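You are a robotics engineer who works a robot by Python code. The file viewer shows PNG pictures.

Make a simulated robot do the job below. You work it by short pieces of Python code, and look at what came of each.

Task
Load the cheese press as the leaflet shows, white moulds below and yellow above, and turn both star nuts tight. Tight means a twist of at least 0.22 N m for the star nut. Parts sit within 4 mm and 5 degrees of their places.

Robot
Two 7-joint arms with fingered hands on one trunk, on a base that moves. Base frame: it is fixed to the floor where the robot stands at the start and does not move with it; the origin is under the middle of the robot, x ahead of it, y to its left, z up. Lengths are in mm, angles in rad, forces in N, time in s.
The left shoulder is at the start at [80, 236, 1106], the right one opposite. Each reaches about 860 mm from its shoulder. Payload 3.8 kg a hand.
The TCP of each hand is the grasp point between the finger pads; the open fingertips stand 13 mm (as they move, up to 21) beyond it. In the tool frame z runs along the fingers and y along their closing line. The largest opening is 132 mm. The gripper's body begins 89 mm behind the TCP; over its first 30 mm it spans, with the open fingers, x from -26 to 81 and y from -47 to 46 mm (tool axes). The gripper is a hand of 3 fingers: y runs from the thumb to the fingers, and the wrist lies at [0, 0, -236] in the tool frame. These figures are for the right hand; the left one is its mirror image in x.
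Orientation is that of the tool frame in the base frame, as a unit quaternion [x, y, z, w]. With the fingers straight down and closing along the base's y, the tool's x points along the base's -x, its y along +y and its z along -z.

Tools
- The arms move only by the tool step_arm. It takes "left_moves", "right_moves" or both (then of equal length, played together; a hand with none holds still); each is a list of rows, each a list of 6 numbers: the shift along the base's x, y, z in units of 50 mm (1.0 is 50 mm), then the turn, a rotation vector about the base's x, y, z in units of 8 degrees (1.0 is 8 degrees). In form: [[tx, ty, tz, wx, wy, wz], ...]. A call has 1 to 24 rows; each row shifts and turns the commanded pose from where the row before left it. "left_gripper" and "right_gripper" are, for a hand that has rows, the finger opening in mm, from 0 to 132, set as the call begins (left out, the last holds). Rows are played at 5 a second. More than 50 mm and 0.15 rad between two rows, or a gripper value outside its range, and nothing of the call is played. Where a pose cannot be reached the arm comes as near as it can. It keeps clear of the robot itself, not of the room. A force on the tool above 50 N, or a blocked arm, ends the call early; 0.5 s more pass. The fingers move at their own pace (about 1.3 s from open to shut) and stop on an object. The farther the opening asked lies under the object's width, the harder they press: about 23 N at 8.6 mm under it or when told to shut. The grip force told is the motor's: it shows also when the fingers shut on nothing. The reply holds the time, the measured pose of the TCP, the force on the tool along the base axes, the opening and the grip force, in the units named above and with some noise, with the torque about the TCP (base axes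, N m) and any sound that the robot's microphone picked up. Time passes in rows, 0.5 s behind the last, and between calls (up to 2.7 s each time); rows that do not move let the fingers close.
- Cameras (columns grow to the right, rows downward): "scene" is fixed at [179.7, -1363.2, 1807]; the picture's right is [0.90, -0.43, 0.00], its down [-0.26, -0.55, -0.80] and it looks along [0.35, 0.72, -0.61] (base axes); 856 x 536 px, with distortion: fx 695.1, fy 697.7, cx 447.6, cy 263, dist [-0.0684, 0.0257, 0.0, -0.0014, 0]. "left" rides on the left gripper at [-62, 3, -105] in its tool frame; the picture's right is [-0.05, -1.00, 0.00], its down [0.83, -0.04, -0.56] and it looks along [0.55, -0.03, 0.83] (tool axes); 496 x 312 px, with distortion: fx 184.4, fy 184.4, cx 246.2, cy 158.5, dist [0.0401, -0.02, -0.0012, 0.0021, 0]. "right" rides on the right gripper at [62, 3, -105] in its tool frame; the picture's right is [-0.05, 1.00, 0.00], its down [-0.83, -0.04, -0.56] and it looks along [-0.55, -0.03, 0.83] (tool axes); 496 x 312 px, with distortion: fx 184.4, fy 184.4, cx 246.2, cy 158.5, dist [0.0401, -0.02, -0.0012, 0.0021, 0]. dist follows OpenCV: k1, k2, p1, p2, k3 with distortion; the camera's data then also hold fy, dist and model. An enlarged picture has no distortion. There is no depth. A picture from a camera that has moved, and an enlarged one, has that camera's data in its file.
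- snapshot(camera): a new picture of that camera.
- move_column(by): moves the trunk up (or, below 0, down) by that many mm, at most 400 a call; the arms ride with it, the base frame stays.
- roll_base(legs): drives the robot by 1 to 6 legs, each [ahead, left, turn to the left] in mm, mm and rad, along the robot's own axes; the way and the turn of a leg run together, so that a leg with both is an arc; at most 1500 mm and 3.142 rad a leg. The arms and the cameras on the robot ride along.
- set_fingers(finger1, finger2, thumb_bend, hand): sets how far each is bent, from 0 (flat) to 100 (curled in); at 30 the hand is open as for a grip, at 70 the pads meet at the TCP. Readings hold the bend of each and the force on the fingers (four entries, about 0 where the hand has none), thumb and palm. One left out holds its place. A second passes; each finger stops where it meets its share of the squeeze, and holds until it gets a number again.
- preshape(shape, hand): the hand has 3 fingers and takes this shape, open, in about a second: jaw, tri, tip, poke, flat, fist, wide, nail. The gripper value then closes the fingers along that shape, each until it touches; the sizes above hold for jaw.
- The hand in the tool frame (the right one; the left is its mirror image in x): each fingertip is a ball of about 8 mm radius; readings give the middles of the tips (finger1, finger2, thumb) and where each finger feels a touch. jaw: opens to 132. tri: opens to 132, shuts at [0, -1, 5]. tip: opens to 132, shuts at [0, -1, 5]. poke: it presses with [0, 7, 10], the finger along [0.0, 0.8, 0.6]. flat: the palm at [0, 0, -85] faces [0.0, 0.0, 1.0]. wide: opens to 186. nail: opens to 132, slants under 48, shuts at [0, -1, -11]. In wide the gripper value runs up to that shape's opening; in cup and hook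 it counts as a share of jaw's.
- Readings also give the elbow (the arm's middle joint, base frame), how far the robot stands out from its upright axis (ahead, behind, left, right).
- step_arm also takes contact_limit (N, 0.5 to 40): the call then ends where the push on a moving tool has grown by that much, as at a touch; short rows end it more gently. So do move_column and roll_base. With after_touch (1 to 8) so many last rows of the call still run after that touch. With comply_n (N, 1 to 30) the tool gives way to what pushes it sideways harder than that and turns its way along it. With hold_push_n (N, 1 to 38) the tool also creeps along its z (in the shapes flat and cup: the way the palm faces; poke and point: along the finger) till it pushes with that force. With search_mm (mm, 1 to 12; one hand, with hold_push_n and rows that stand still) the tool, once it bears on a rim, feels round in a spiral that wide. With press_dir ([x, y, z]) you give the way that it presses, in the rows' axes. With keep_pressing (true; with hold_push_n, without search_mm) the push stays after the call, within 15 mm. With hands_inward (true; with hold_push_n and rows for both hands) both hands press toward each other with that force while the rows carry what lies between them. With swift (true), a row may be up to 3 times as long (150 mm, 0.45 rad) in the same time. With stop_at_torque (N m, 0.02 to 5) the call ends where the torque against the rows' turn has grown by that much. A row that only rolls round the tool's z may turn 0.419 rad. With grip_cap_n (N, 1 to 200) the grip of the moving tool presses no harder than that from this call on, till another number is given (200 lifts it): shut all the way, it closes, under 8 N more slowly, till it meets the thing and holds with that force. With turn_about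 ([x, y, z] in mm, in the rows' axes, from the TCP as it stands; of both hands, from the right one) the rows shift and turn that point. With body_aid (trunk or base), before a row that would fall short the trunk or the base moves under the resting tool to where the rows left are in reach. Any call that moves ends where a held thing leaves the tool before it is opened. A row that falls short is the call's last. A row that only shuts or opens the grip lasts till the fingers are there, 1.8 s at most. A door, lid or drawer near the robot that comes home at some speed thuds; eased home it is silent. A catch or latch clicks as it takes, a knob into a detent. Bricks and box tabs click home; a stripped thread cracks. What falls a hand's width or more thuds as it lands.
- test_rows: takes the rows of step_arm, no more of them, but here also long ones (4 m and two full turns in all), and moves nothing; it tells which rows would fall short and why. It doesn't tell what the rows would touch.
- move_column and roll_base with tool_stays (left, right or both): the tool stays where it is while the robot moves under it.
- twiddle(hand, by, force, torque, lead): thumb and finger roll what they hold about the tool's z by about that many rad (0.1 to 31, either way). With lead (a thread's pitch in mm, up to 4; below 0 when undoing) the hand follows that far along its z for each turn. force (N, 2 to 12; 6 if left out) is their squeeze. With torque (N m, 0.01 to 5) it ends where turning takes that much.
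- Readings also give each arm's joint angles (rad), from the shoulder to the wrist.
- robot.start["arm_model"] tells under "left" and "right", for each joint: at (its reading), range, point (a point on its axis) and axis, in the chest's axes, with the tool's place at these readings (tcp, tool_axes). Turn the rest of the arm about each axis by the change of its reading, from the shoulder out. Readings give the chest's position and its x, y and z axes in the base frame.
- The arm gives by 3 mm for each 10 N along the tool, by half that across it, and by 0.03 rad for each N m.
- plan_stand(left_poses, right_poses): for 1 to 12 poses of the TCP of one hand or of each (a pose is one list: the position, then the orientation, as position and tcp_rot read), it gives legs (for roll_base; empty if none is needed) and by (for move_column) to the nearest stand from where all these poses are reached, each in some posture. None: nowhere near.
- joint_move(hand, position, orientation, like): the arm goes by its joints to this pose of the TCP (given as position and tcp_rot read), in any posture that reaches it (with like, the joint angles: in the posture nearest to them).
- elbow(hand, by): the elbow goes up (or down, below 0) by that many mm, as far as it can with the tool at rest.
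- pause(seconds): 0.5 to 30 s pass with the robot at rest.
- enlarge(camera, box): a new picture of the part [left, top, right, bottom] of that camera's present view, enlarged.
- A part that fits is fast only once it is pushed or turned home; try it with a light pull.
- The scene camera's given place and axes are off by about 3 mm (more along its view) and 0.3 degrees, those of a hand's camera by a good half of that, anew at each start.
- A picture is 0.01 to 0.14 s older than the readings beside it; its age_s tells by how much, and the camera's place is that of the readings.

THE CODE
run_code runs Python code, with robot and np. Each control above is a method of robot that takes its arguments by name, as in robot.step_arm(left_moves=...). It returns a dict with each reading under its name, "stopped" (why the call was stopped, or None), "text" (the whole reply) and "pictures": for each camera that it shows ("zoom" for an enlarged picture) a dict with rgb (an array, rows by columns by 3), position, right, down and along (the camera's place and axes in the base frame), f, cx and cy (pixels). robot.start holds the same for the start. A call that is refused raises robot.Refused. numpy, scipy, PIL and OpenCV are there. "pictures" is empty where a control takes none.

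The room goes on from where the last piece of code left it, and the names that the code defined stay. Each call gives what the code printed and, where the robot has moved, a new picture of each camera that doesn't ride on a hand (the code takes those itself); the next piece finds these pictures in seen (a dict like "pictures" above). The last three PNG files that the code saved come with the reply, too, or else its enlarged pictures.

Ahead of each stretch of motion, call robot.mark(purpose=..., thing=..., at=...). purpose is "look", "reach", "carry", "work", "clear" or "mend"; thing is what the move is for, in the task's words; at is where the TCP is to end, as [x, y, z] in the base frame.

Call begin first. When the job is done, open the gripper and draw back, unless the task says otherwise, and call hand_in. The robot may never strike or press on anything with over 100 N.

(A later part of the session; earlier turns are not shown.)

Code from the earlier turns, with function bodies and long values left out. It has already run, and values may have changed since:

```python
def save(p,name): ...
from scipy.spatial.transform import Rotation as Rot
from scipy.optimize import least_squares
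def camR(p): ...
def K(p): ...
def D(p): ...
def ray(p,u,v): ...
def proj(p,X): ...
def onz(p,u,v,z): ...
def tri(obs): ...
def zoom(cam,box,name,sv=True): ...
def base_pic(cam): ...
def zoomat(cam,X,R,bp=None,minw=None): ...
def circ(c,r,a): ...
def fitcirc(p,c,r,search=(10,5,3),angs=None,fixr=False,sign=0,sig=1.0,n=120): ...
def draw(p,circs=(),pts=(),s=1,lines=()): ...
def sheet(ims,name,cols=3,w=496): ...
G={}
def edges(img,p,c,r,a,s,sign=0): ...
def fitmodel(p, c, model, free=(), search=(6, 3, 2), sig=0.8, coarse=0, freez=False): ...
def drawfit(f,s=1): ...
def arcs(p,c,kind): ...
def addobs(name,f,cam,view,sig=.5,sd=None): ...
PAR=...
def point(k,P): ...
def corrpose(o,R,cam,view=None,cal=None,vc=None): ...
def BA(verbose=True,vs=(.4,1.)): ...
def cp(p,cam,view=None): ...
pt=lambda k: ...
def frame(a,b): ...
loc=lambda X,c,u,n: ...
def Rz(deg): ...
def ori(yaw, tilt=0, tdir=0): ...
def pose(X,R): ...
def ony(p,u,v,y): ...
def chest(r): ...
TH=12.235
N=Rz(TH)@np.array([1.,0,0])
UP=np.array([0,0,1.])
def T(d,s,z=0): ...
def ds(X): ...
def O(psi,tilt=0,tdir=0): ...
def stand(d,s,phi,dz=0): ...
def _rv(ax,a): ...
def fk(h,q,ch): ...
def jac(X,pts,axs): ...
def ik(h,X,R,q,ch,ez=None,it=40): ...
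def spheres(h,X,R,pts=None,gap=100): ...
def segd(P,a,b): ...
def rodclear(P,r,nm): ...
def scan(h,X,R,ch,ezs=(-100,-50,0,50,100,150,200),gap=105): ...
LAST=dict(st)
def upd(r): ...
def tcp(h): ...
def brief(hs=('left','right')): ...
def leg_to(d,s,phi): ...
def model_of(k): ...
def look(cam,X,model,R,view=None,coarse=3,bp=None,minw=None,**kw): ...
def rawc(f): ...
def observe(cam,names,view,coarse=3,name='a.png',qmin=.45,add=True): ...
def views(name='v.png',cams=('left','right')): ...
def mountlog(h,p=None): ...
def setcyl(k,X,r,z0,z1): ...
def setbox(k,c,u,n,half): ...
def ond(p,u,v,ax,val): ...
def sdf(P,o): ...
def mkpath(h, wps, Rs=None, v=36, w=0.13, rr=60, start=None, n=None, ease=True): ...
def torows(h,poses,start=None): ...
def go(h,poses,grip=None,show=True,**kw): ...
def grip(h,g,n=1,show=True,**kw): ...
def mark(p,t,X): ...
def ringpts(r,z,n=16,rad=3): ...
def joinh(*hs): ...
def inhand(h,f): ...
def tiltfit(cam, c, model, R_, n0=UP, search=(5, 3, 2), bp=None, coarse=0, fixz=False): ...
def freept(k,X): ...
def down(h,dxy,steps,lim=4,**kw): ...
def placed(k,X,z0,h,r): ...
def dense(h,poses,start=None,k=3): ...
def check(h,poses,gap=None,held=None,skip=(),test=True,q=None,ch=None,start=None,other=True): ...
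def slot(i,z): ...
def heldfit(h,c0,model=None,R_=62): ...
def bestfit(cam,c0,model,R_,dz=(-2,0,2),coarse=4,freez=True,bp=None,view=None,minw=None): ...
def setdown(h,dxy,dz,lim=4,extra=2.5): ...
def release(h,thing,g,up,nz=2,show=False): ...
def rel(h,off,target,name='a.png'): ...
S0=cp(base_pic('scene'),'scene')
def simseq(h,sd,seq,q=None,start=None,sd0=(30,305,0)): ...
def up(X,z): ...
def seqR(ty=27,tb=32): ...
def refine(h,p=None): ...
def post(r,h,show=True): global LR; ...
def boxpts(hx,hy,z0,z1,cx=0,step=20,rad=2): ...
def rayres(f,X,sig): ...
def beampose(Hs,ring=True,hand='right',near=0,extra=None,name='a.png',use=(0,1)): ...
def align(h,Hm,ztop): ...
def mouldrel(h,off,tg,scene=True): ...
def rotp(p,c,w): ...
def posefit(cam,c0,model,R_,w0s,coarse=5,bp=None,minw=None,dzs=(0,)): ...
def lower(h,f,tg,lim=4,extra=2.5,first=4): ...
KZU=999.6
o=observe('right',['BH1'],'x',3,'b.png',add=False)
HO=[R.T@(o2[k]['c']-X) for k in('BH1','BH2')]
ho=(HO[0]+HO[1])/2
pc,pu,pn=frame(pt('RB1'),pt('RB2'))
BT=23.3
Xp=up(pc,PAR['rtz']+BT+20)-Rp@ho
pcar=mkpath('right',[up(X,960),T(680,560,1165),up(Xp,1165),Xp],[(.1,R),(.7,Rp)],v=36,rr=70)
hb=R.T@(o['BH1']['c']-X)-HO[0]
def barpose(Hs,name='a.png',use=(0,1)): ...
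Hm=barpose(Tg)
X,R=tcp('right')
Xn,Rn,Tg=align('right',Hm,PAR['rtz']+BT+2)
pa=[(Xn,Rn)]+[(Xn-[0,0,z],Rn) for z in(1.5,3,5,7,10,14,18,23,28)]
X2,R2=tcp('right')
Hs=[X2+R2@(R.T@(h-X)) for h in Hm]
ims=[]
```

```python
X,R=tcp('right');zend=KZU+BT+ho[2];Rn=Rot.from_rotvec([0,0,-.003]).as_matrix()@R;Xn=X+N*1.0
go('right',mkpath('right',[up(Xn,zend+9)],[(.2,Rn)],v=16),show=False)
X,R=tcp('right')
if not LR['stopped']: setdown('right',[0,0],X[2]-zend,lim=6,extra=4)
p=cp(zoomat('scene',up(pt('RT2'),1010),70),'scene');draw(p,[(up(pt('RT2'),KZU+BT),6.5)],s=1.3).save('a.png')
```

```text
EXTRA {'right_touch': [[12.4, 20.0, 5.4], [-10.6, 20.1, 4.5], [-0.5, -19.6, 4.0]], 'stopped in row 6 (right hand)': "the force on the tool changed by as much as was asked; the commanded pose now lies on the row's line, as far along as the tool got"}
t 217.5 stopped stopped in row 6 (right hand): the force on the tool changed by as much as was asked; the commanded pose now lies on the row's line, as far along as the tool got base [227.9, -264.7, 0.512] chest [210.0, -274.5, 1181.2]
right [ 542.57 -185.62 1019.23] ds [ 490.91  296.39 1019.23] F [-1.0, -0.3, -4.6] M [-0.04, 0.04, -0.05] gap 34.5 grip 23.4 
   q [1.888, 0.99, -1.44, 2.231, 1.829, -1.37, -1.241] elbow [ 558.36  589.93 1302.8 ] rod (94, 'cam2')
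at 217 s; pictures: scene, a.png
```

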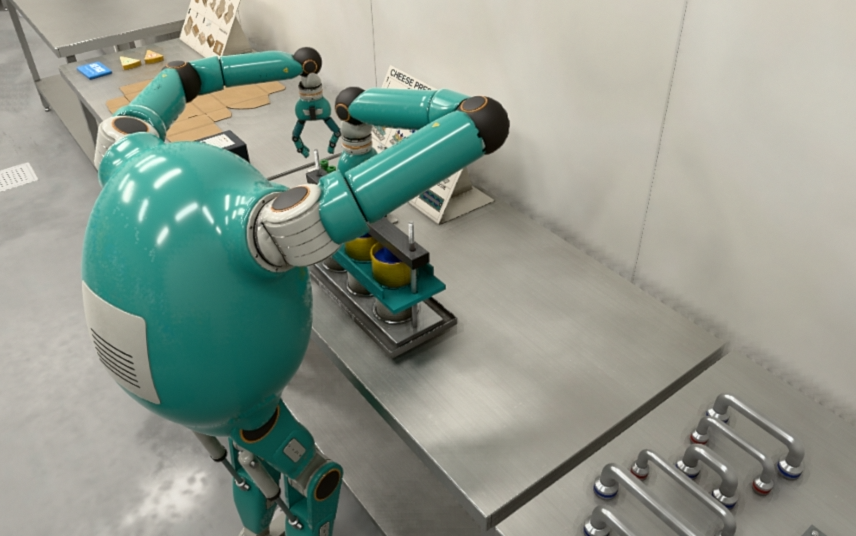

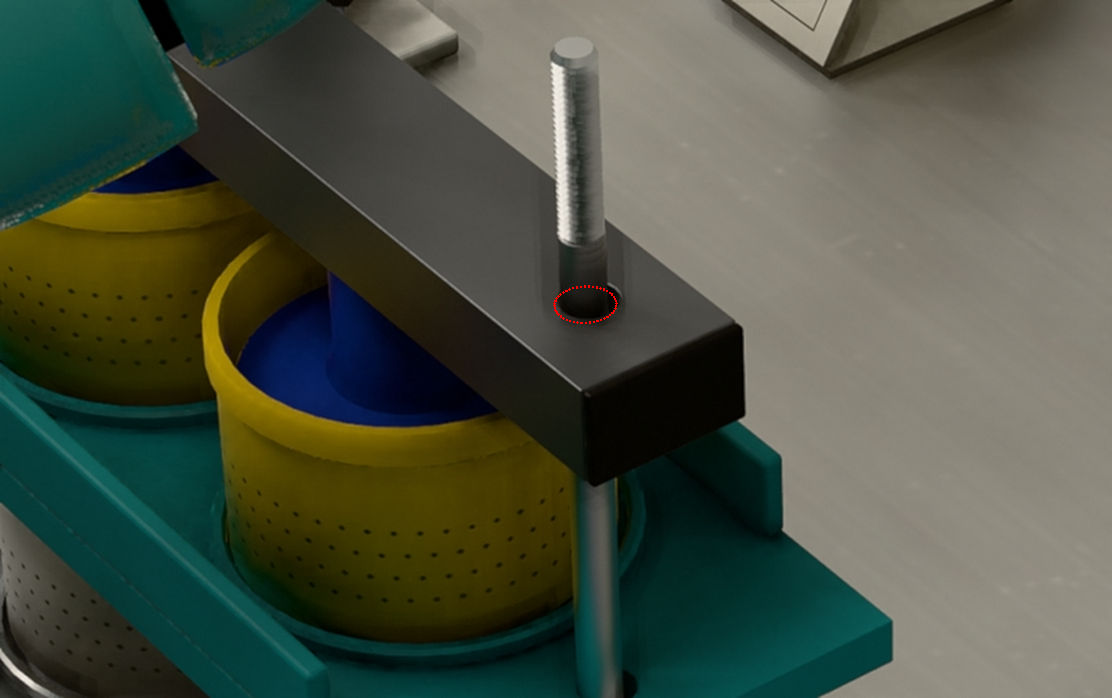

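```python
ZBAR=1023.3
setbox('bar',up(pc,ZBAR-11.7),pu,pn,[207,20,11.7])
release('right','bar',62,50)
def occl(h,X,R,q,ch):
    pts=fk(h,q,ch)[2];P,r,nm=spheres(h,X,R,pts,60);P=np.vstack([P,pts[:2]]);r=np.r_[r,70,70];o=S0['position'];out=[]
    for i in'12':
        out.append([round(float((segd(P,o,up(pt('RT'+i),z))-r).min())) for z in(1030,1090,1130)])
    return out
def seqL():
    r1,r2=pt('RT1'),pt('RT2');g=lambda k,z:up(G[k] if k in('S1','S2','A1','A2') else pt(k),z);s=[]
    for k,r,zg,zp in[('S2',r2,842,1057),('S1',r1,842,1057),('A2',r2,818,1075),('A1',r1,818,1075),('N2',r2,836,1115),('N1',r1,836,1115)]:
        s+=[(k,([T(600,0,1100)] if s else [])+[g(k,920),g(k,zg)],O(90)),(' rod',[g(k,960),T(590,60,1150),up(r,1160),up(r,zp)],O(90))]
    return s
for sd in[(162,320,-10),(162,290,-8)]:
    print(sd);simseq('left',sd,seqL(),sd0=(166,307,17))
X,R=tcp('right')
for Xk,Rk in[(T(480,780,930),O(60)),(T(420,760,900),O(40)),(T(560,760,900),O(60)),(T(400,700,930),O(60))]:
    pa=mkpath('right',[T(600,340,X[2]+5),T(590,620,X[2]-30),Xk],Rk,v=44);q=np.array(LAST['right_joint angles'])
    for x,r_ in pa:q,e,pts=ik('right',x,r_,q,chest(LAST))
    for t in np.linspace(0,1,10): ch=stand(*(np.array((166,307,17))*(1-t)+np.array((162,300,-9))*t));q,e,pts=ik('right',Xk,Rk,q,ch)
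    print(ds(Xk),round(e),q,ds(pts[3]),occl('right',Xk,Rk,q,ch))
```

```text
(162, 320, -10)
  S2       err 0 rod (199, 'upper1') reach 532 q4max 1.69 q6 1.29 q7 0.13 [ 1.    1.53 -1.24  1.28 -1.37  1.16  0.13] elbow [ 397. -187. 1191.]
   rod     err 0 rod (35, 'prox2') reach 473 q4max 1.97 q6 1.87 q7 1.81 [ 1.93  0.39 -1.23  1.61 -1.35  1.61  1.81] elbow [ 532.  182. 1274.]
  S1       err 0 rod (16, 'dist1') reach 555 q4max 2.09 q6 1.71 q7 1.81 [ 1.02  1.53 -1.32  1.13 -1.28  1.15 -0.03] elbow [ 399. -186. 1192.]
   rod     err 0 rod (35, 'prox1') reach 279 q4max 2.41 q6 1.84 q7 1.37 [ 1.57  1.6  -1.05  2.41 -1.19  1.58  1.37] elbow [ 402. -169. 1280.]
  A2       err 0 rod (16, 'dist1') reach 488 q4max 2.36 q6 1.67 q7 1.29 [ 1.07  1.46 -1.33  1.53 -1.51  1.11  0.48] elbow [ 416. -175. 1184.]
   rod     err 0 rod (39, 'dist2') reach 476 q4max 1.97 q6 1.84 q7 1.79 [ 1.99  0.41 -1.25  1.59 -1.29  1.6   1.79] elbow [ 527.  181. 1293.]
  A1       err 0 rod (16, 'dist1') reach 510 q4max 2.09 q6 1.70 q7 1.79 [ 1.09  1.48 -1.39  1.42 -1.42  1.09  0.33] elbow [ 413. -177. 1189.]
   rod     err 0 rod (39, 'dist1') reach 285 q4max 2.38 q6 1.82 q7 1.35 [ 1.66  1.61 -1.09  2.38 -1.14  1.6   1.35] elbow [ 399. -167. 1291.]
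  N2       err 0 rod (17, 'dist1') reach 461 q4max 2.34 q6 1.67 q7 1.28 [ 1.25  1.26 -1.36  1.67 -1.62  1.23  0.86] elbow [ 470. -126. 1174.]
   rod     err 0 rod (45, 'dist2') reach 487 q4max 1.97 q6 1.82 q7 1.75 [ 2.07  0.43 -1.25  1.54 -1.2   1.63  1.75] elbow [ 517.  181. 1322.]
  N1       err 0 rod (19, 'dist1') reach 468 q4max 2.07 q6 1.70 q7 1.76 [ 1.22  1.37 -1.39  1.63 -1.56  1.17  0.71] elbow [ 446. -150. 1188.]
   rod     err 0 rod (45, 'dist1') reach 302 q4max 2.32 q6 1.81 q7 1.34 [ 1.78  1.61 -1.09  2.32 -1.04  1.67  1.34] elbow [ 396. -163. 1306.]
(162, 290, -8)
  S2       err 0 rod (218, 'upper1') reach 524 q4max 1.73 q6 1.33 q7 0.23 [ 1.04  1.47 -1.23  1.33 -1.44  1.2   0.23] elbow [ 396. -215. 1183.]
   rod     err 0 rod (35, 'prox2') reach 503 q4max 1.92 q6 1.87 q7 1.75 [ 1.98  0.27 -1.25  1.45 -1.34  1.6   1.75] elbow [ 513.  179. 1276.]
  S1       err 0 rod (16, 'dist1') reach 544 q4max 2.04 q6 1.72 q7 1.76 [ 1.07  1.48 -1.31  1.21 -1.35  1.17  0.08] elbow [ 395. -216. 1188.]
   rod     err 0 rod (35, 'prox1') reach 290 q4max 2.37 q6 1.83 q7 1.46 [ 1.64  1.44 -1.09  2.37 -1.21  1.59  1.46] elbow [ 429. -175. 1277.]
  A2       err 0 rod (16, 'dist1') reach 485 q4max 2.33 q6 1.69 q7 1.39 [ 1.12  1.37 -1.32  1.55 -1.56  1.16  0.56] elbow [ 421. -197. 1174.]
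   rod     err 0 rod (39, 'dist2') reach 507 q4max 1.92 q6 1.83 q7 1.73 [ 2.03  0.29 -1.27  1.43 -1.28  1.6   1.73] elbow [ 508.  179. 1295.]
  A1       err 0 rod (16, 'dist1') reach 505 q4max 2.03 q6 1.70 q7 1.74 [ 1.14  1.4  -1.38  1.44 -1.48  1.12  0.42] elbow [ 416. -201. 1181.]
   rod     err 0 rod (39, 'dist1') reach 296 q4max 2.34 q6 1.81 q7 1.44 [ 1.72  1.45 -1.13  2.34 -1.16  1.6   1.44] elbow [ 425. -174. 1291.]
  N2       err 0 rod (17, 'dist1') reach 468 q4max 2.31 q6 1.68 q7 1.37 [ 1.3   1.15 -1.38  1.63 -1.64  1.26  0.91] elbow [ 478. -138. 1166.]
   rod     err 0 rod (45, 'dist2') reach 516 q4max 1.92 q6 1.80 q7 1.69 [ 2.12  0.3  -1.26  1.38 -1.2   1.63  1.69] elbow [ 498.  180. 1322.]
  N1       err 0 rod (19, 'dist1') reach 471 q4max 2.01 q6 1.70 q7 1.71 [ 1.27  1.27 -1.4   1.62 -1.58  1.21  0.77] elbow [ 454. -167. 1179.]
   rod     err 0 rod (45, 'dist1') reach 313 q4max 2.28 q6 1.79 q7 1.42 [ 1.83  1.46 -1.13  2.28 -1.06  1.66  1.42] elbow [ 419. -171. 1310.]
[480. 780. 930.] 0 [ 1.59  1.68 -1.69  1.9   1.73 -1.2  -2.27] [ 207.85  848.04 1269.87] [[90, 120, 141], [23, 55, 77]]
[420. 760. 900.] 0 [ 1.57  1.79 -1.79  2.13  1.62 -1.09 -1.81] [ 170.4   851.69 1273.12] [[96, 122, 141], [37, 70, 92]]
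[560. 760. 900.] 0 [ 1.56  1.4  -1.67  1.63  1.75 -1.18 -2.27] [ 289.15  827.33 1243.68] [[82, 114, 136], [0, 34, 57]]
[400. 700. 930.] 0 [ 2.36  1.72 -2.56  2.31  1.61 -1.03 -1.95] [ 181.66  836.07 1318.78] [[66, 94, 114], [-12, 23, 46]]
at 220 s; pictures: scene
```

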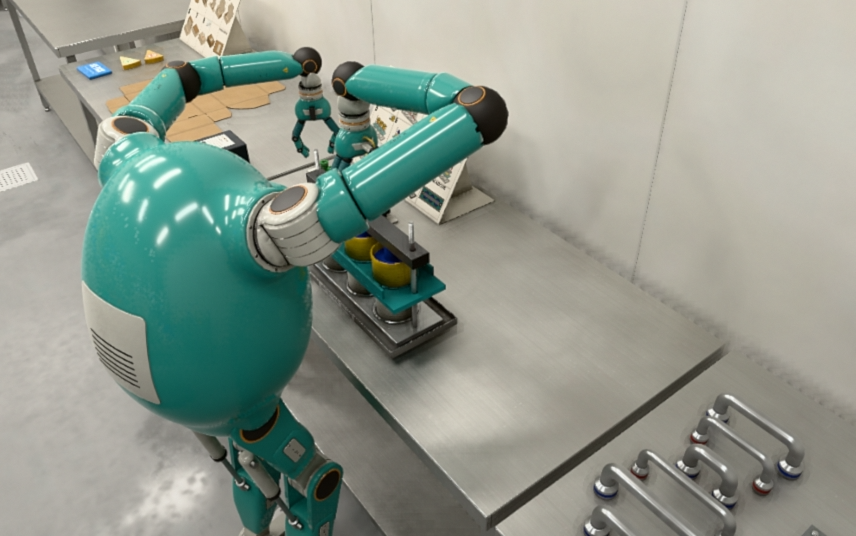

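```python
X,R=tcp('right');Xk=T(595,640,970)
pa=mkpath('right',[T(600,350,X[2]),Xk],O(75),v=44)
check('right',pa,62)
mark('clear','bar',Xk);go('right',pa,show=False)
mark('reach','spring',up(G['S2'],842))
r=upd(robot.roll_base(legs=[[0,0,-0.386]],tool_stays='left'));post(r,'left',False);brief();print(ds(np.array(LAST['robot x, y, heading'])),np.degrees(LAST['robot x, y, heading'][2])-TH)
views()
o=observe('left',['N1','N2'],'x',3,'b.png',add=False);o=observe('scene',['RT1','RT2'],'x',2,'c.png',add=False)
```

```text
right 33 rows; ikerr 0.0 q [ 1.53  1.94 -1.58  2.12  1.76 -1.28 -2.12] elbow [ 367.79  816.44 1287.82] | [(32, 'bar', 'dist', 5), (42, 'rod2', 'prox', 17)]
   11 rows: every row is in reach
t 225.9 stopped None base [227.8, -263.5, 0.129] chest [211.4, -268.0, 1179.9]
left [570.43 246.83 949.52] ds [ 609.78 -120.34  949.52] F [-0.1, 0.2, 0.1] M [0.03, 0.0, 0.01] gap 46.7 grip 0.1 
   q [1.143, 1.662, -1.124, 1.744, -1.414, 1.372, -0.08] elbow [ 333.98 -225.03 1236.3 ] rod (208, 'box1')
right [ 592.79 -668.77  971.45] ds [437.6  779.21 971.45] F [0.1, 0.0, -0.8] M [-0.01, 0.01, -0.02] gap 62.0 grip 0.0 
   q [1.484, 1.962, -1.525, 2.129, 1.766, -1.269, -2.126] elbow [ 157.48  855.5  1288.5 ] rod (253, 'box2')
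[166.78 305.79   0.13] -4.8438444428123795
N1 left d [0.57 1.76 0.  ] q 0.3 SKIP
N2 left d [-1.24  3.04  0.  ] q 0.47 
RT1 scene d [0.06 0.34 0.  ] q 0.93 
RT2 scene d [-0.06  0.47  0.  ] q 1.0
at 226 s; pictures: scene, v.png, b.png, c.png
```

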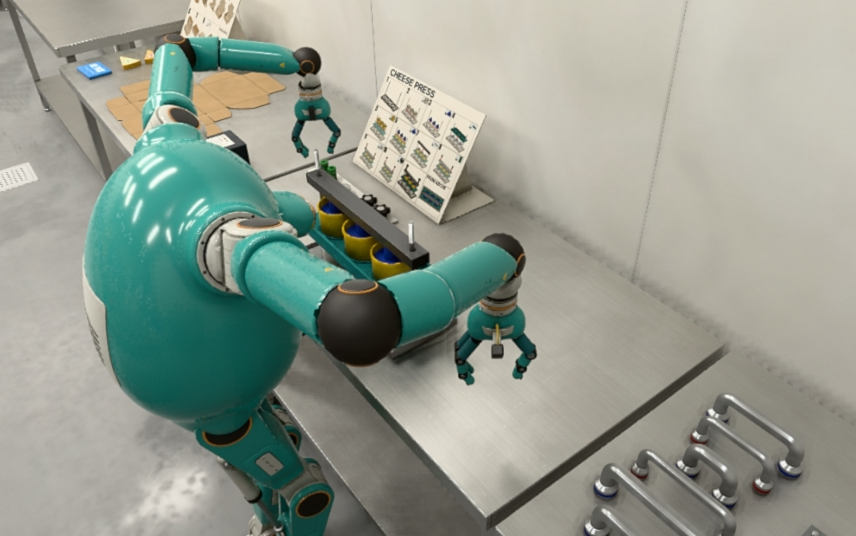

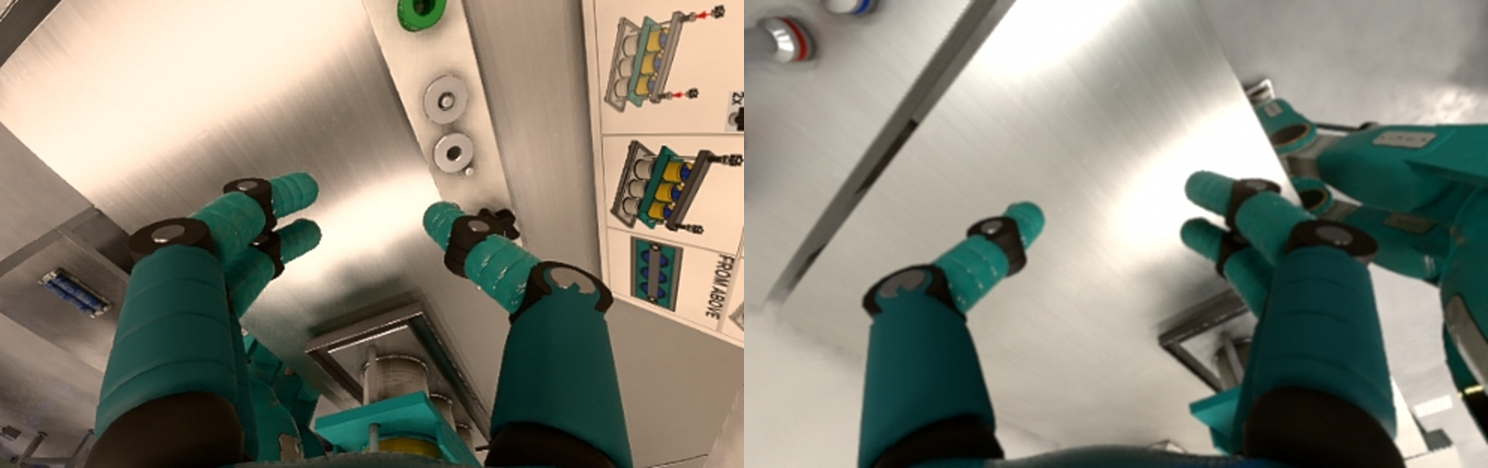

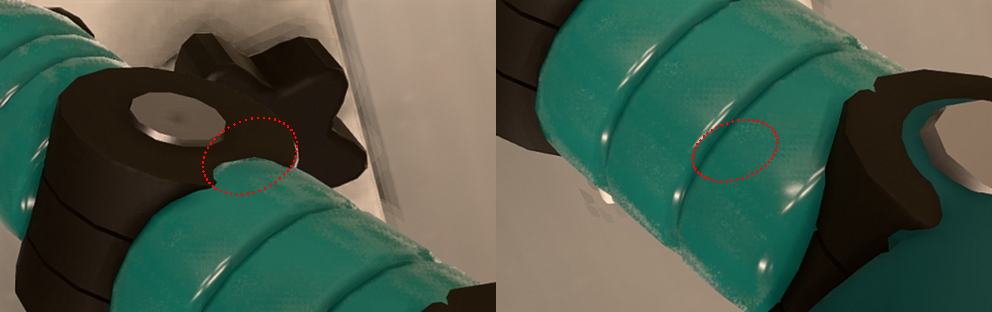

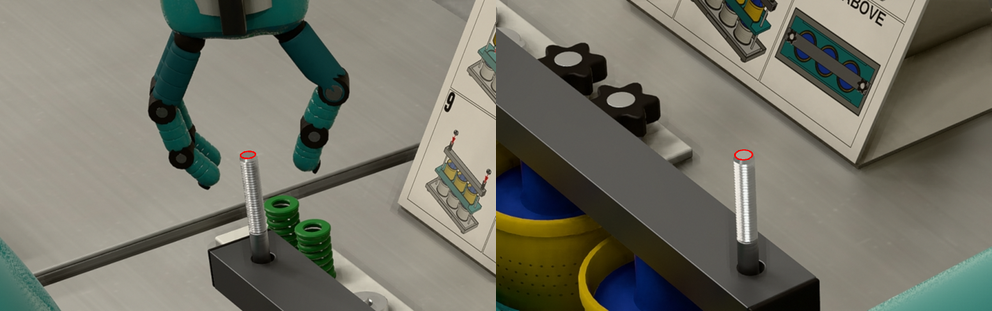

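```python
p=robot.enlarge(camera='left',box=[396,0,496,90])['pictures']['zoom'];p2_=robot.enlarge(camera='left',box=[396,80,496,170])['pictures']['zoom']
sheet([draw(p,s=2).rotate(90,expand=True),draw(p2_,s=2).rotate(90,expand=True)],'a.png',2,624)
WM=[[0,6.5,'all'],[0,16.15,'all']];SM=[[0,6.05,'all'],[0,12.35,'far']];ims=[]
for k in('A1','A2'):
    f=look('left',G[k],WM,26,coarse=3,minw=50,free=[(0,1),(1,1)]);print(k,ds(f['c']),f['c']-G[k],f['model'],f['q']);ims.append(drawfit(f,1.5));G[k]=f['c']
sheet(ims,'b.png',2,744)
```

```text
A1 [ 674.64 -118.41  816.03] [ 0.65 -0.25  0.  ] [[0, np.float64(6.531409724576018), 'all'], [0, np.float64(16.087025308475233), 'all']] 0.975
A2 [667.84 -76.56 815.59] [ 0.73 -0.21  0.  ] [[0, np.float64(6.566727213369523), 'all'], [0, np.float64(16.13890976796543), 'all']] 0.895
at 226 s; pictures: a.png, b.png
```

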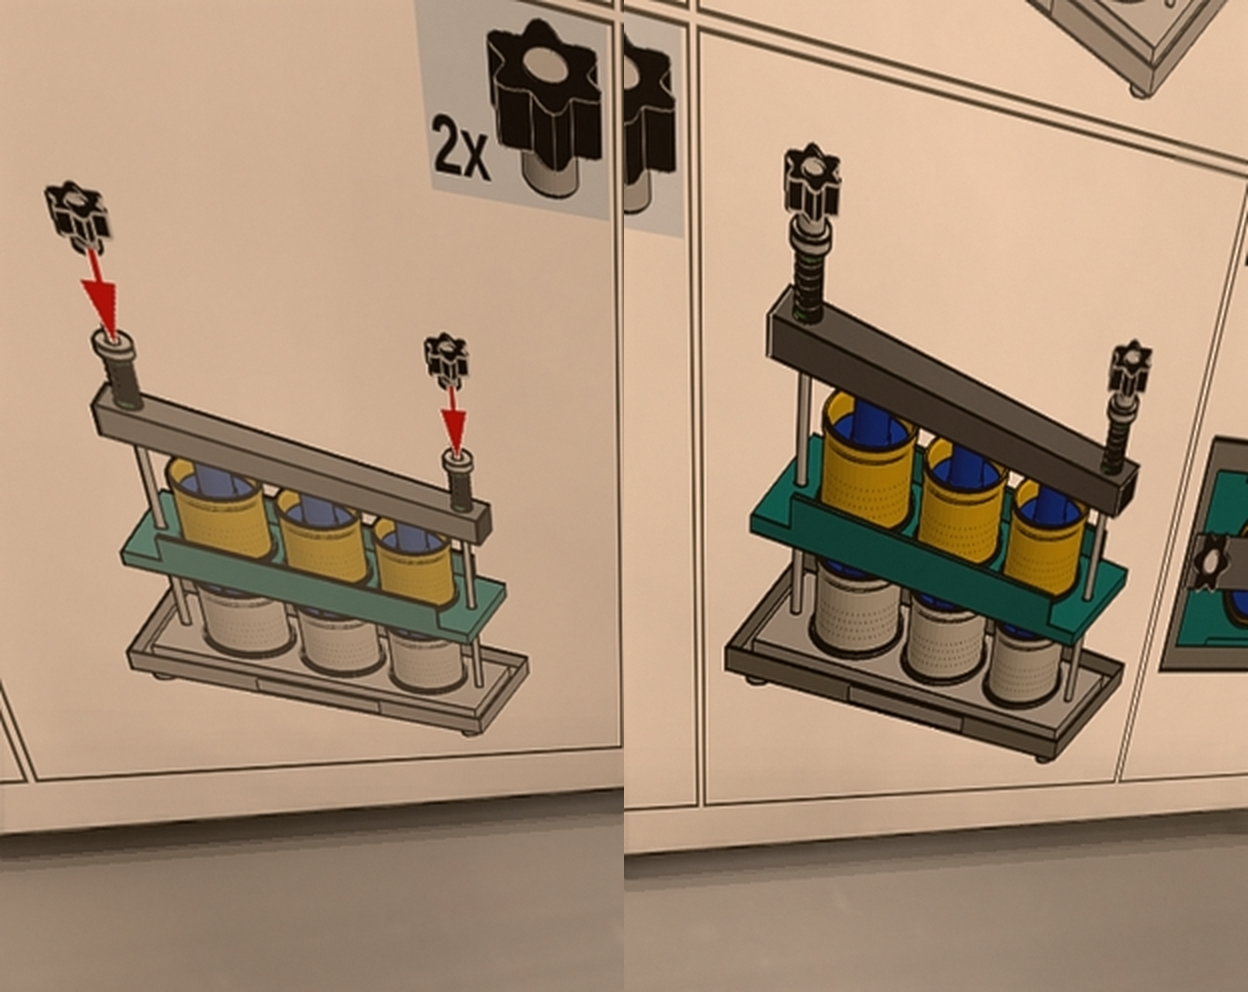

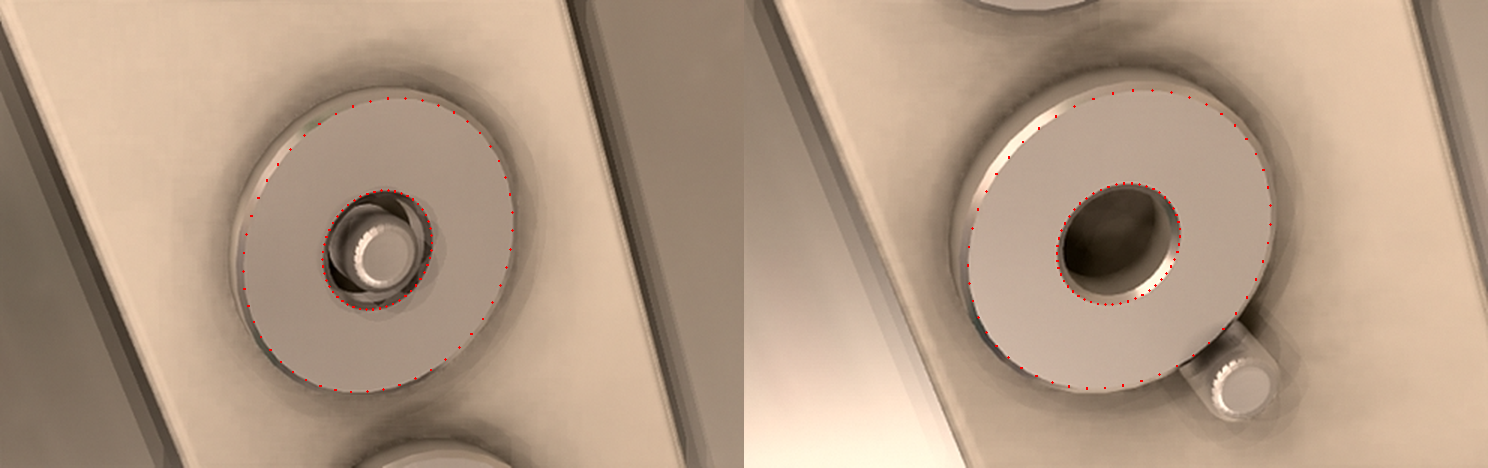

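```python
Rg=O(90);G['S2']=G['S2']+[.6,-.2,0];G['S1']=G['S1']+[.6,-.2,0]
Xg=up(G['S2'],843)-Rg@np.array([0,2.3,0])
pa=mkpath('left',[Xg+[0,0,65],Xg],[(.55,Rg)],v=30,rr=35)
check('left',pa,44)
mark('reach','spring',Xg);go('left',pa,44)
SM=[[0,6.05,'all'],[0,12.35,'far'],[-1,12.5,'near']]
f=bestfit('left',G['S2'],SM[:2],22,minw=60);print(f['c']-G['S2'],f['q'],inhand('left',f));drawfit(f,1.5).save('a.png');views('v.png',('left',))
```

```text
left 24 rows; ikerr 0.0 q [ 1.07  1.37 -1.2   1.22 -1.47  1.25  0.16] elbow [ 391.91 -195.37 1169.5 ] | [(9, 'S2', 'dist', 20), (21, 'S1', 'dist', 23), (22, 'board', 'dist', 23), (28, 'table', 'dist', 23), (38, 'A1', 'dist', 23)]
   8 rows: every row is in reach
t 227.9 stopped None base [227.8, -263.5, 0.129] chest [211.6, -267.9, 1179.9]
left [621.59 321.66 842.12] ds [ 675.64 -182.63  842.12] F [0.7, -0.1, 0.1] M [-0.02, 0.0, -0.01] gap 44.9 grip 0.0 
   q [1.058, 1.368, -1.18, 1.216, -1.48, 1.262, 0.152] elbow [ 388.01 -193.47 1166.7 ] rod (213, 'upper1')
[-1.02  1.98 -0.65] 0.95 [ 0.1   1.94 -4.65]
at 228 s; pictures: scene, a.png, v.png
```

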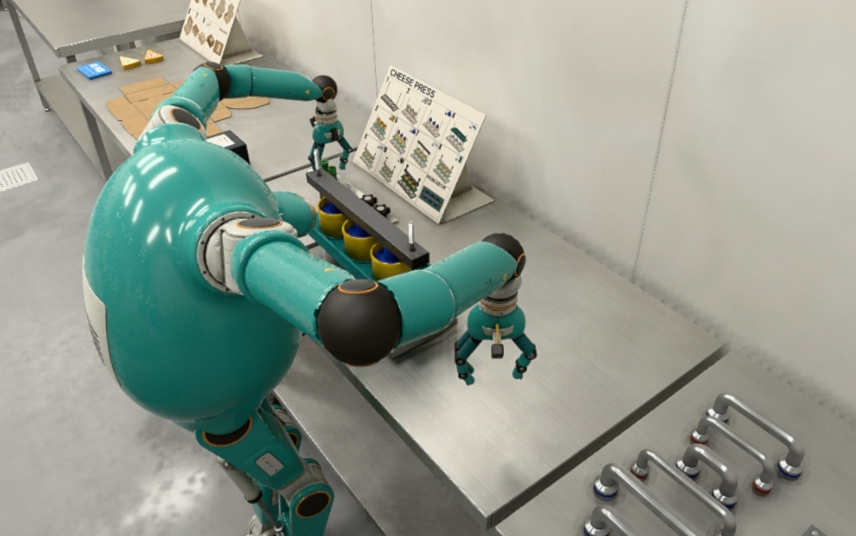

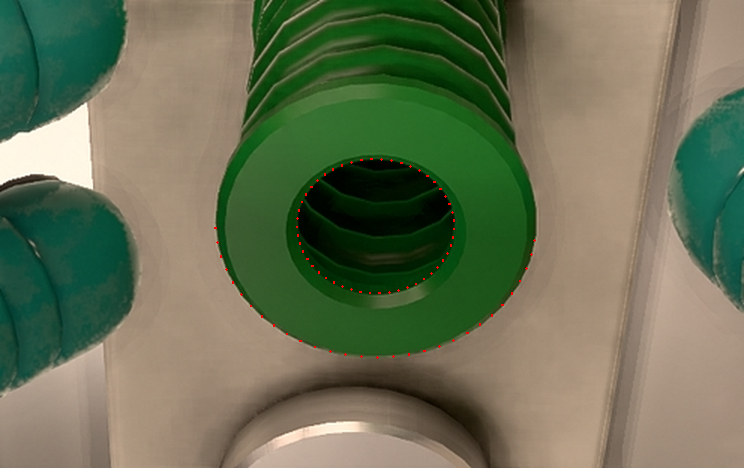

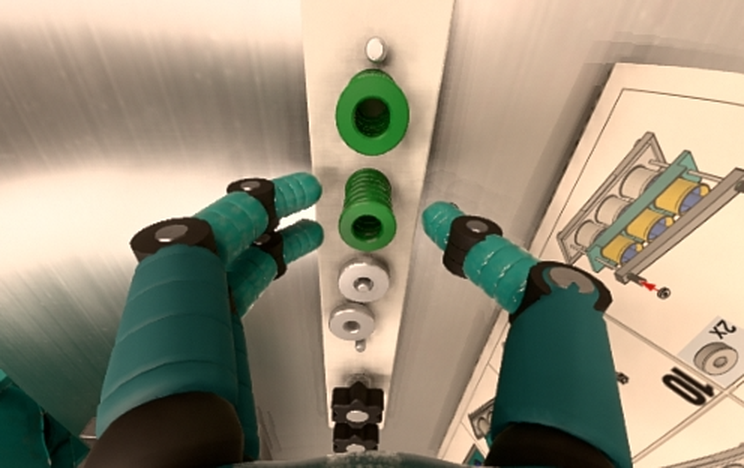

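```python
SM=[[0,6.05,'all'],[0,12.45,'far'],[.8,6.85,'all'],[.8,11.7,'near']]
f0=fitmodel(f['p'],f['c'],SM,free=[(2,1),(3,1),(2,0)],search=(3,2),freez=True);print(f0['c'],f0['model'],f0['q']);SM=[list(m) for m in f0['model']];SM[3][0]=SM[2][0]
zs=f0['c'][2]
g=look('left',up(G['S1'],zs),SM[:3],22,coarse=3,minw=60);print('S1',ds(g['c']),g['q']);G['S1']=g['c']
ims=[drawfit(f0),drawfit(g)]
for k in('A1','A2'):
    g=look('left',G[k],WM,26,coarse=3,minw=50);print(k,ds(g['c']),g['c']-G[k],g['q']);ims.append(drawfit(g))
grip('left',0,grip_cap_n=9);print(LAST['left_fingertips'])
X,R=tcp('left');ay=R[:2,1]/np.linalg.norm(R[:2,1])
f=posefit('left',f0['c'],SM,26,[ay*a for a in(-.04,0,.04)],coarse=3,minw=60);off=inhand('left',f);print(off,ds(f['n'])*57.3,f['q']);ims.append(drawfit(f))
sheet(ims,'a.png')
```

```text
[619.82 320.83 846.17] [[0, 6.05, 'all'], [0, 12.45, 'far'], [np.float64(0.9307001926829165), np.float64(6.936862913889199), 'all'], [0.8, np.float64(11.566548710285051), 'near']] 0.8483870967741935
S1 [ 673.29 -225.14  846.17] 0.9846153846153847
A1 [ 673.8  -121.29  816.03] [-1.43  2.64  0.  ] 0.505
A2 [667.   -79.41 815.59] [-1.42  2.61  0.  ] 0.84
EXTRA {'left_mean force': [-0.02, 0.08, 0.14], 'left_touch': [[-7.9, 10.8, 4.4], [8.9, 10.8, 3.7], [0.2, -11.3, 4.8]], 'right_mean force': [0.0, -0.22, -0.09]}
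t 229.6 stopped None base [227.7, -263.5, 0.129] chest [211.5, -267.9, 1179.9]
left [621.47 320.99 843.65] ds [ 675.38 -182.    843.65] F [0.3, -1.0, 0.7] M [-0.02, -0.01, -0.01] gap 18.9 grip 6.7 
   q [1.058, 1.37, -1.18, 1.218, -1.48, 1.262, 0.154] elbow [ 388.01 -193.47 1166.7 ] rod (213, 'upper1')
[[-11.6, 17.2, 5.2], [12.4, 16.6, 4.8], [0.1, -18.7, 4.0]]
[ 0.45  1.88 -3.51] [ 0.16 -0.08 57.3 ] 0.8806451612903226
at 230 s; pictures: scene, a.png
```

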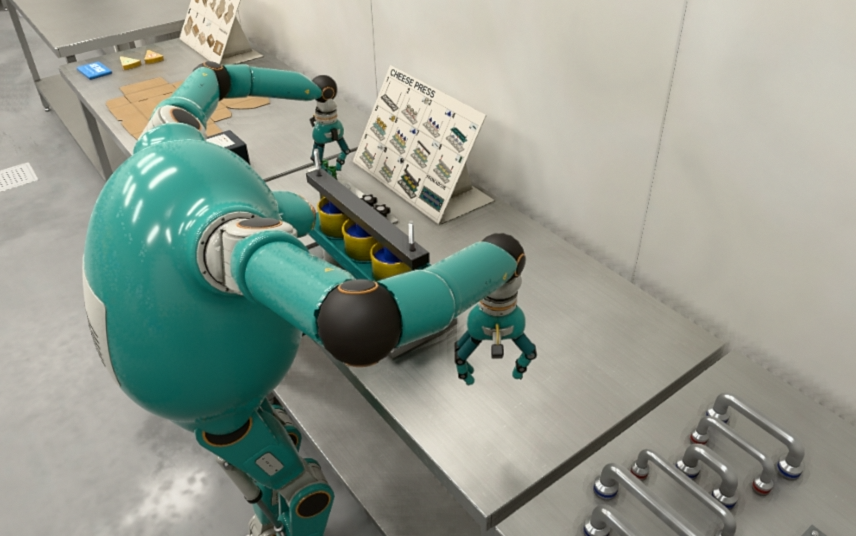

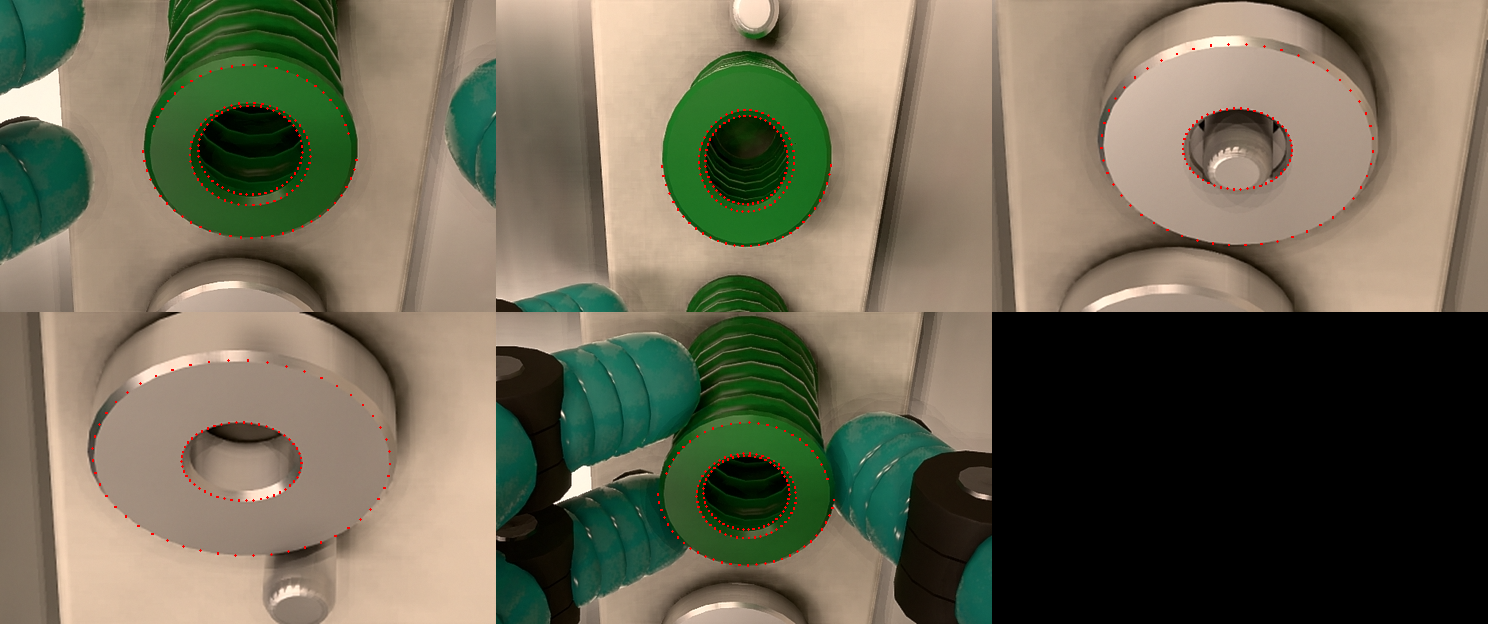

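```python
SH=39.1  # from the fitted level to the spring's foot
HS=joinh(ringpts(12.5,34,10,2),ringpts(12.5,15,10,2),ringpts(12.5,-2,10,2))
RLOG=[np.array(base_pic('right')['position'])]
Xp=pt('RT2')+[0,0,SH]-Rg@off
pcar=mkpath('left',[up(X,930),T(600,90,1140),T(520,420,1170),up(Xp,1170),Xp+[0,0,9]],Rg,v=44,rr=60)
q=check('left',pcar,20,HS,skip=('S2','board','table'))
mark('carry','spring',up(Xp,ZBAR+SH-off[2]*-1));go('left',pcar)
RLOG.append(np.array(base_pic('right')['position']));print(RLOG)
X,R=tcp('left');ay=R[:2,1]/np.linalg.norm(R[:2,1])
f=posefit('left',X+R@off,SM,26,[ay*a for a in(-.06,0,.06)],coarse=3,minw=60);print('hand',ds(f['c']-pt('RT2')),ds(f['n'])*57.3,f['q'])
fs=look('scene',f['c'],[[0,12.45,'far'],[-SH+.8,12.45,'near'],[0,6.05,'all']],35,coarse=3,minw=60);print('scene',ds(fs['c']-pt('RT2')),fs['q'])
pl=cp(zoomat('left',pt('RT2')-[0,0,10],35),'left');L=[(up(pt('RT2'),ZBAR)+R[:,1]*s,pt('RT2')+R[:,1]*s) for s in(5,-5)]
sheet([drawfit(f,1.5),drawfit(fs),draw(pl,[(up(pt('RT2'),ZBAR),5)],lines=L,s=1.5)],'a.png',2,744)
```

```text
left 63 rows; ikerr 0.0 q [ 2.08  0.28 -1.15  1.38 -1.25  1.73  1.68] elbow [ 496.11  182.73 1313.52] | [(9, 'rod2', 'held', 62), (13, 'S1', 'dist', 0), (34, 'A1', 'held', 0), (43, 'peg1', 'held', 0)]
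   21 rows: every row is in reach
EXTRA {'left_touch': [[-8.7, 11.4, 5.0], [9.6, 11.0, 4.7], [0.6, -10.4, 3.9]]}
t 234.3 stopped None base [227.8, -263.4, 0.129] chest [211.1, -268.1, 1180.2]
left [ 583.44 -362.36 1133.05] ds [ 493.4   477.77 1133.05] F [0.1, 0.1, 0.0] M [-0.03, 0.0, 0.01] gap 17.7 grip 8.5 
   q [2.112, 0.288, -1.203, 1.375, -1.215, 1.682, 1.663] elbow [ 490.27  183.88 1323.9 ] rod (31, 'dist2')
[array([ 564.2, -723.5, 1074.8]), array([ 564.1, -723.5, 1075. ])]
hand [ 0.98  1.46 49.39] [-1.01 -0.26 57.29] 0.9290322580645162
scene [-0.21  4.18 49.39] 0.5523809523809524
at 234 s; pictures: scene, a.png
```

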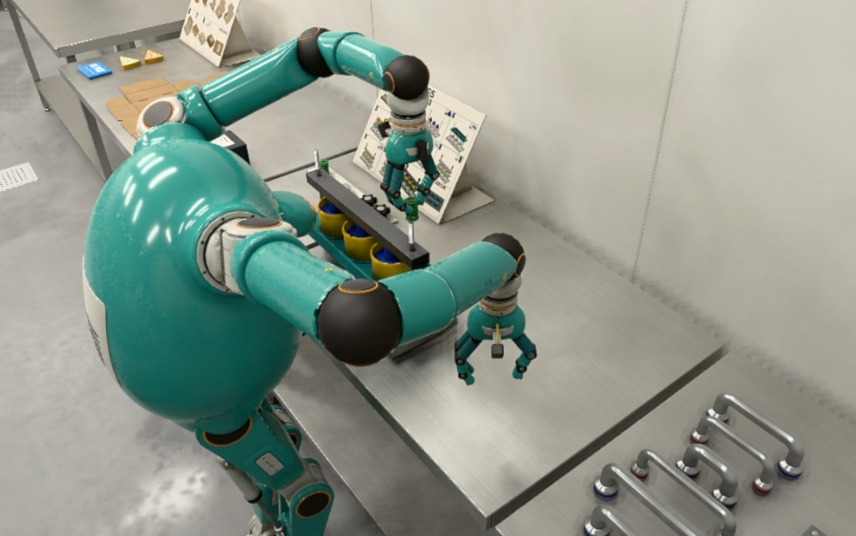

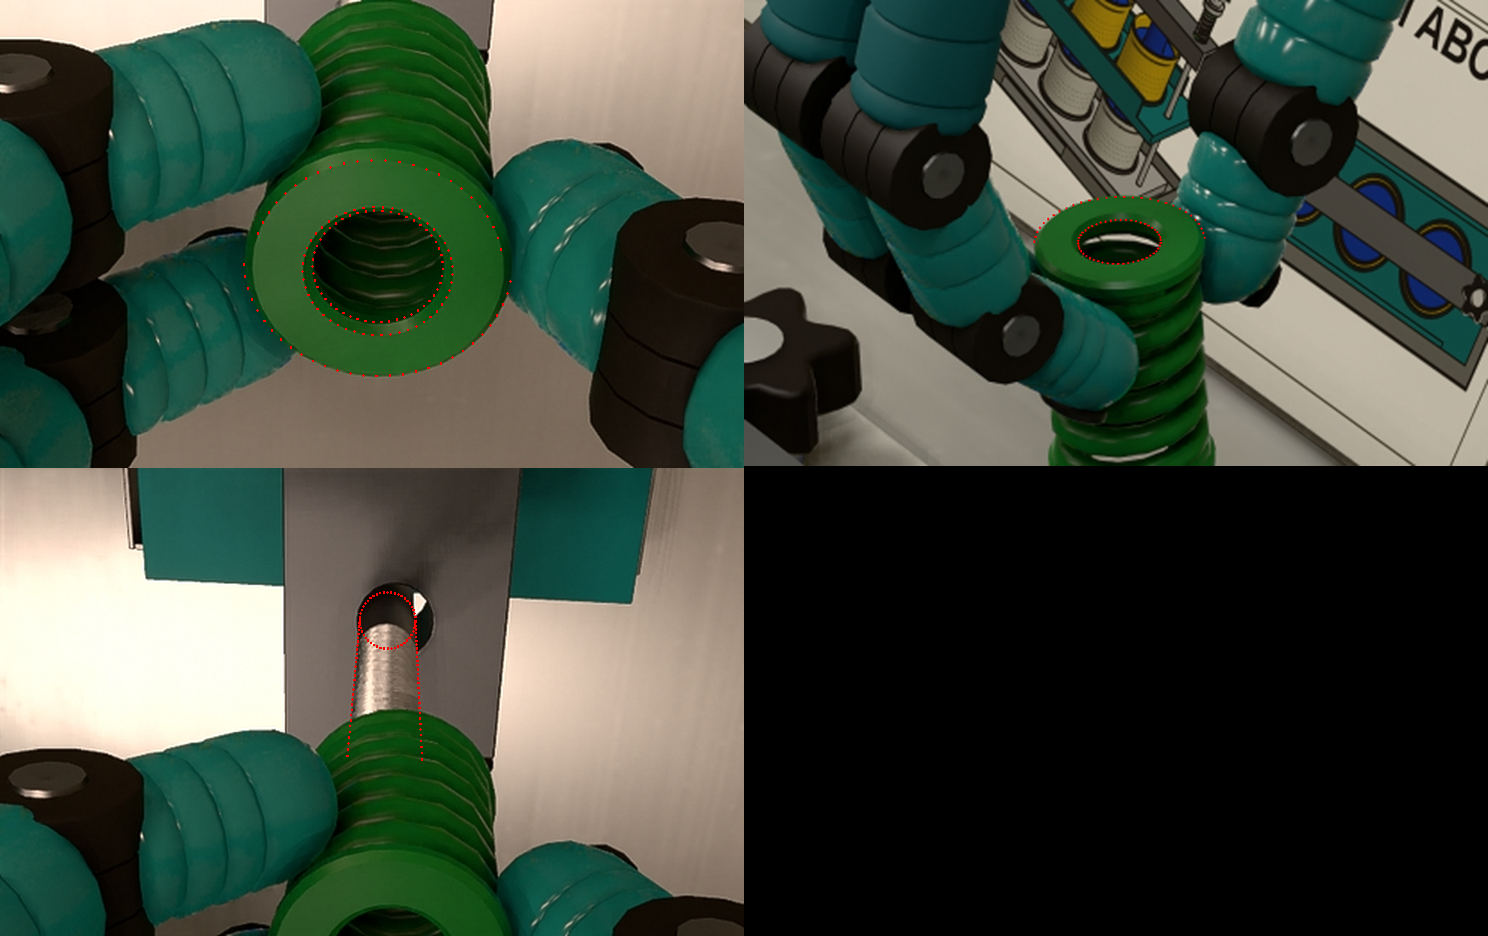

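```python
def fuse(f,fs,sig=(.6,.6,1.2)):
    s=least_squares(lambda x:np.r_[(x-f['c'])/sig,rayres(fs,x,.3)],f['c']);return s.x
def slide(h,c,n,tg,hs,lim=4):
    X,R=tcp(h);Q=Rot.from_rotvec(np.cross(n,UP)).as_matrix();Xt=tg+Q@(X-c);o=R.T@(c-X)
    go(h,[(Xt+[0,0,z],Q@R) for z in hs],contact_limit=lim);X,R=tcp(h);return X+R@o
c=fuse(f,fs);print(ds(c-pt('RT2')))
tg=up(pt('RT2'),ZBAR+SH);dz=c[2]-tg[2]
hs=[dz-3,dz-7,dz-10,dz-13]+list(np.arange(dz-18,4,-5))+[2.5,1,-.5,-2,-3.5];print(len(hs))
c=slide('left',c,f['n'],tg,hs);print(ds(c-tg))
p=cp(zoomat('scene',tg,55,minw=70),'scene');draw(p,[(tg,12.45),(up(tg,ZBAR),12.45)]).save('a.png')
```

```text
[ 1.21  1.9  47.85]
20
EXTRA {'left_touch': [[-7.9, 11.2, 5.1], [9.1, 11.2, 4.7], [1.1, -10.9, 4.4]], 'stopped in row 20 (left hand)': "the force on the tool changed by as much as was asked; the commanded pose now lies on the row's line, as far along as the tool got"}
t 239.0 stopped stopped in row 20 (left hand): the force on the tool changed by as much as was asked; the commanded pose now lies on the row's line, as far along as the tool got base [227.8, -263.5, 0.129] chest [211.1, -267.9, 1180.1]
left [ 580.24 -361.01 1058.19] ds [ 490.55  475.78 1058.19] F [-0.5, 0.0, 1.1] M [-0.02, -0.04, 0.01] gap 18.0 grip 9.1 
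   q [2.0, 0.276, -1.281, 1.473, -1.29, 1.574, 1.705] elbow [ 509.3   177.26 1285.  ] rod (4, 'dist2')
[-1.59 -0.1  -1.79]
at 239 s; pictures: scene, a.png
```

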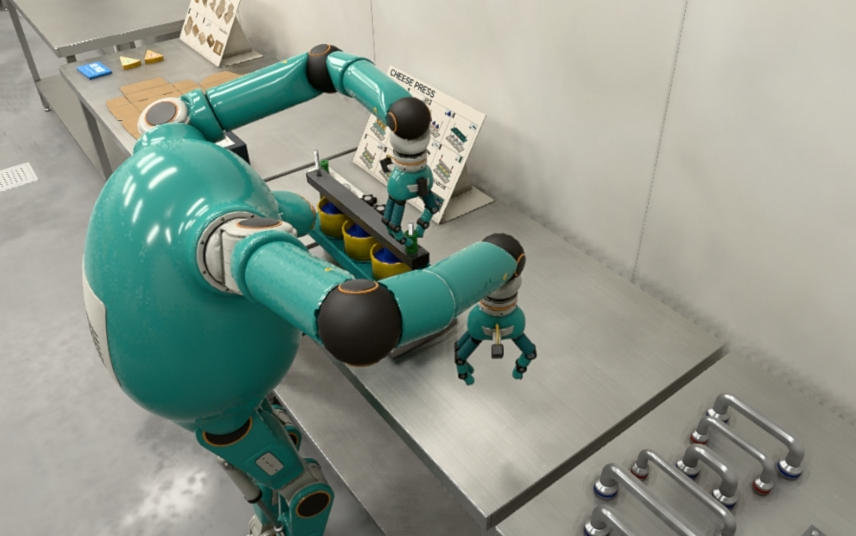

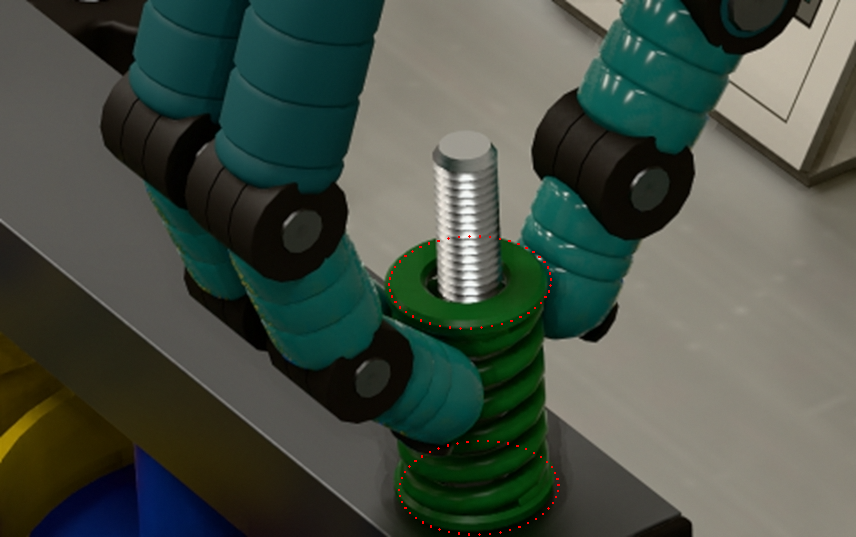

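```python
setcyl('S2',pt('RT2'),12.5,ZBAR,ZBAR+40)
release('left','spring',44,60)
f=posefit('left',tg,SM,26,[(0,0)],coarse=2,minw=60);print('spring',ds(f['c']-tg),ds(f['n'])*57.3,f['q'])
o=observe('left',['RT2'],'x',3,'b.png',add=False)
X,R=tcp('left');Xg=up(G['S1'],843)-Rg@np.array([0,2.0,0])
pa=mkpath('left',[T(560,380,1125),T(610,90,1090),Xg+[0,0,95],Xg],Rg,v=45,rr=60)
check('left',pa,44)
mark('reach','spring',Xg);go('left',pa,44)
f0=bestfit('left',G['S1'],SM,22,minw=60);print(f0['c']-G['S1'],f0['q'],inhand('left',f0));drawfit(f0,1.5).save('a.png')
```

```text
spring [-1.76 -0.85  1.72] [-0.08 -0.47 57.3 ] 0.7419354838709677
RT2 left d [-1.09 -0.52  0.  ] q 1.0 
left 63 rows; ikerr 0.0 q [ 1.12  1.38 -1.32  1.08 -1.36  1.22 -0.01] elbow [ 394.11 -194.09 1176.3 ] | [(9, 'S1', 'dist', 60), (22, 'board', 'dist', 62), (23, 'peg1', 'dist', 62), (23, 'rod2', 'dist', 2), (28, 'table', 'dist', 62)]
   21 rows: every row is in reach
t 245.9 stopped None base [227.8, -263.5, 0.129] chest [212.2, -268.6, 1180.7]
left [613.81 363.99 841.53] ds [ 677.01 -225.64  841.53] F [-0.1, -0.7, -0.6] M [-0.01, 0.0, 0.02] gap 44.1 grip 0.1 
   q [1.119, 1.375, -1.311, 1.065, -1.367, 1.222, -0.012] elbow [ 396.35 -191.35 1173.4 ] rod (211, 'upper1')
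[0.53 0.16 1.3 ] 0.8 [ 0.46  3.18 -5.93]
at 246 s; pictures: scene, b.png, a.png
```

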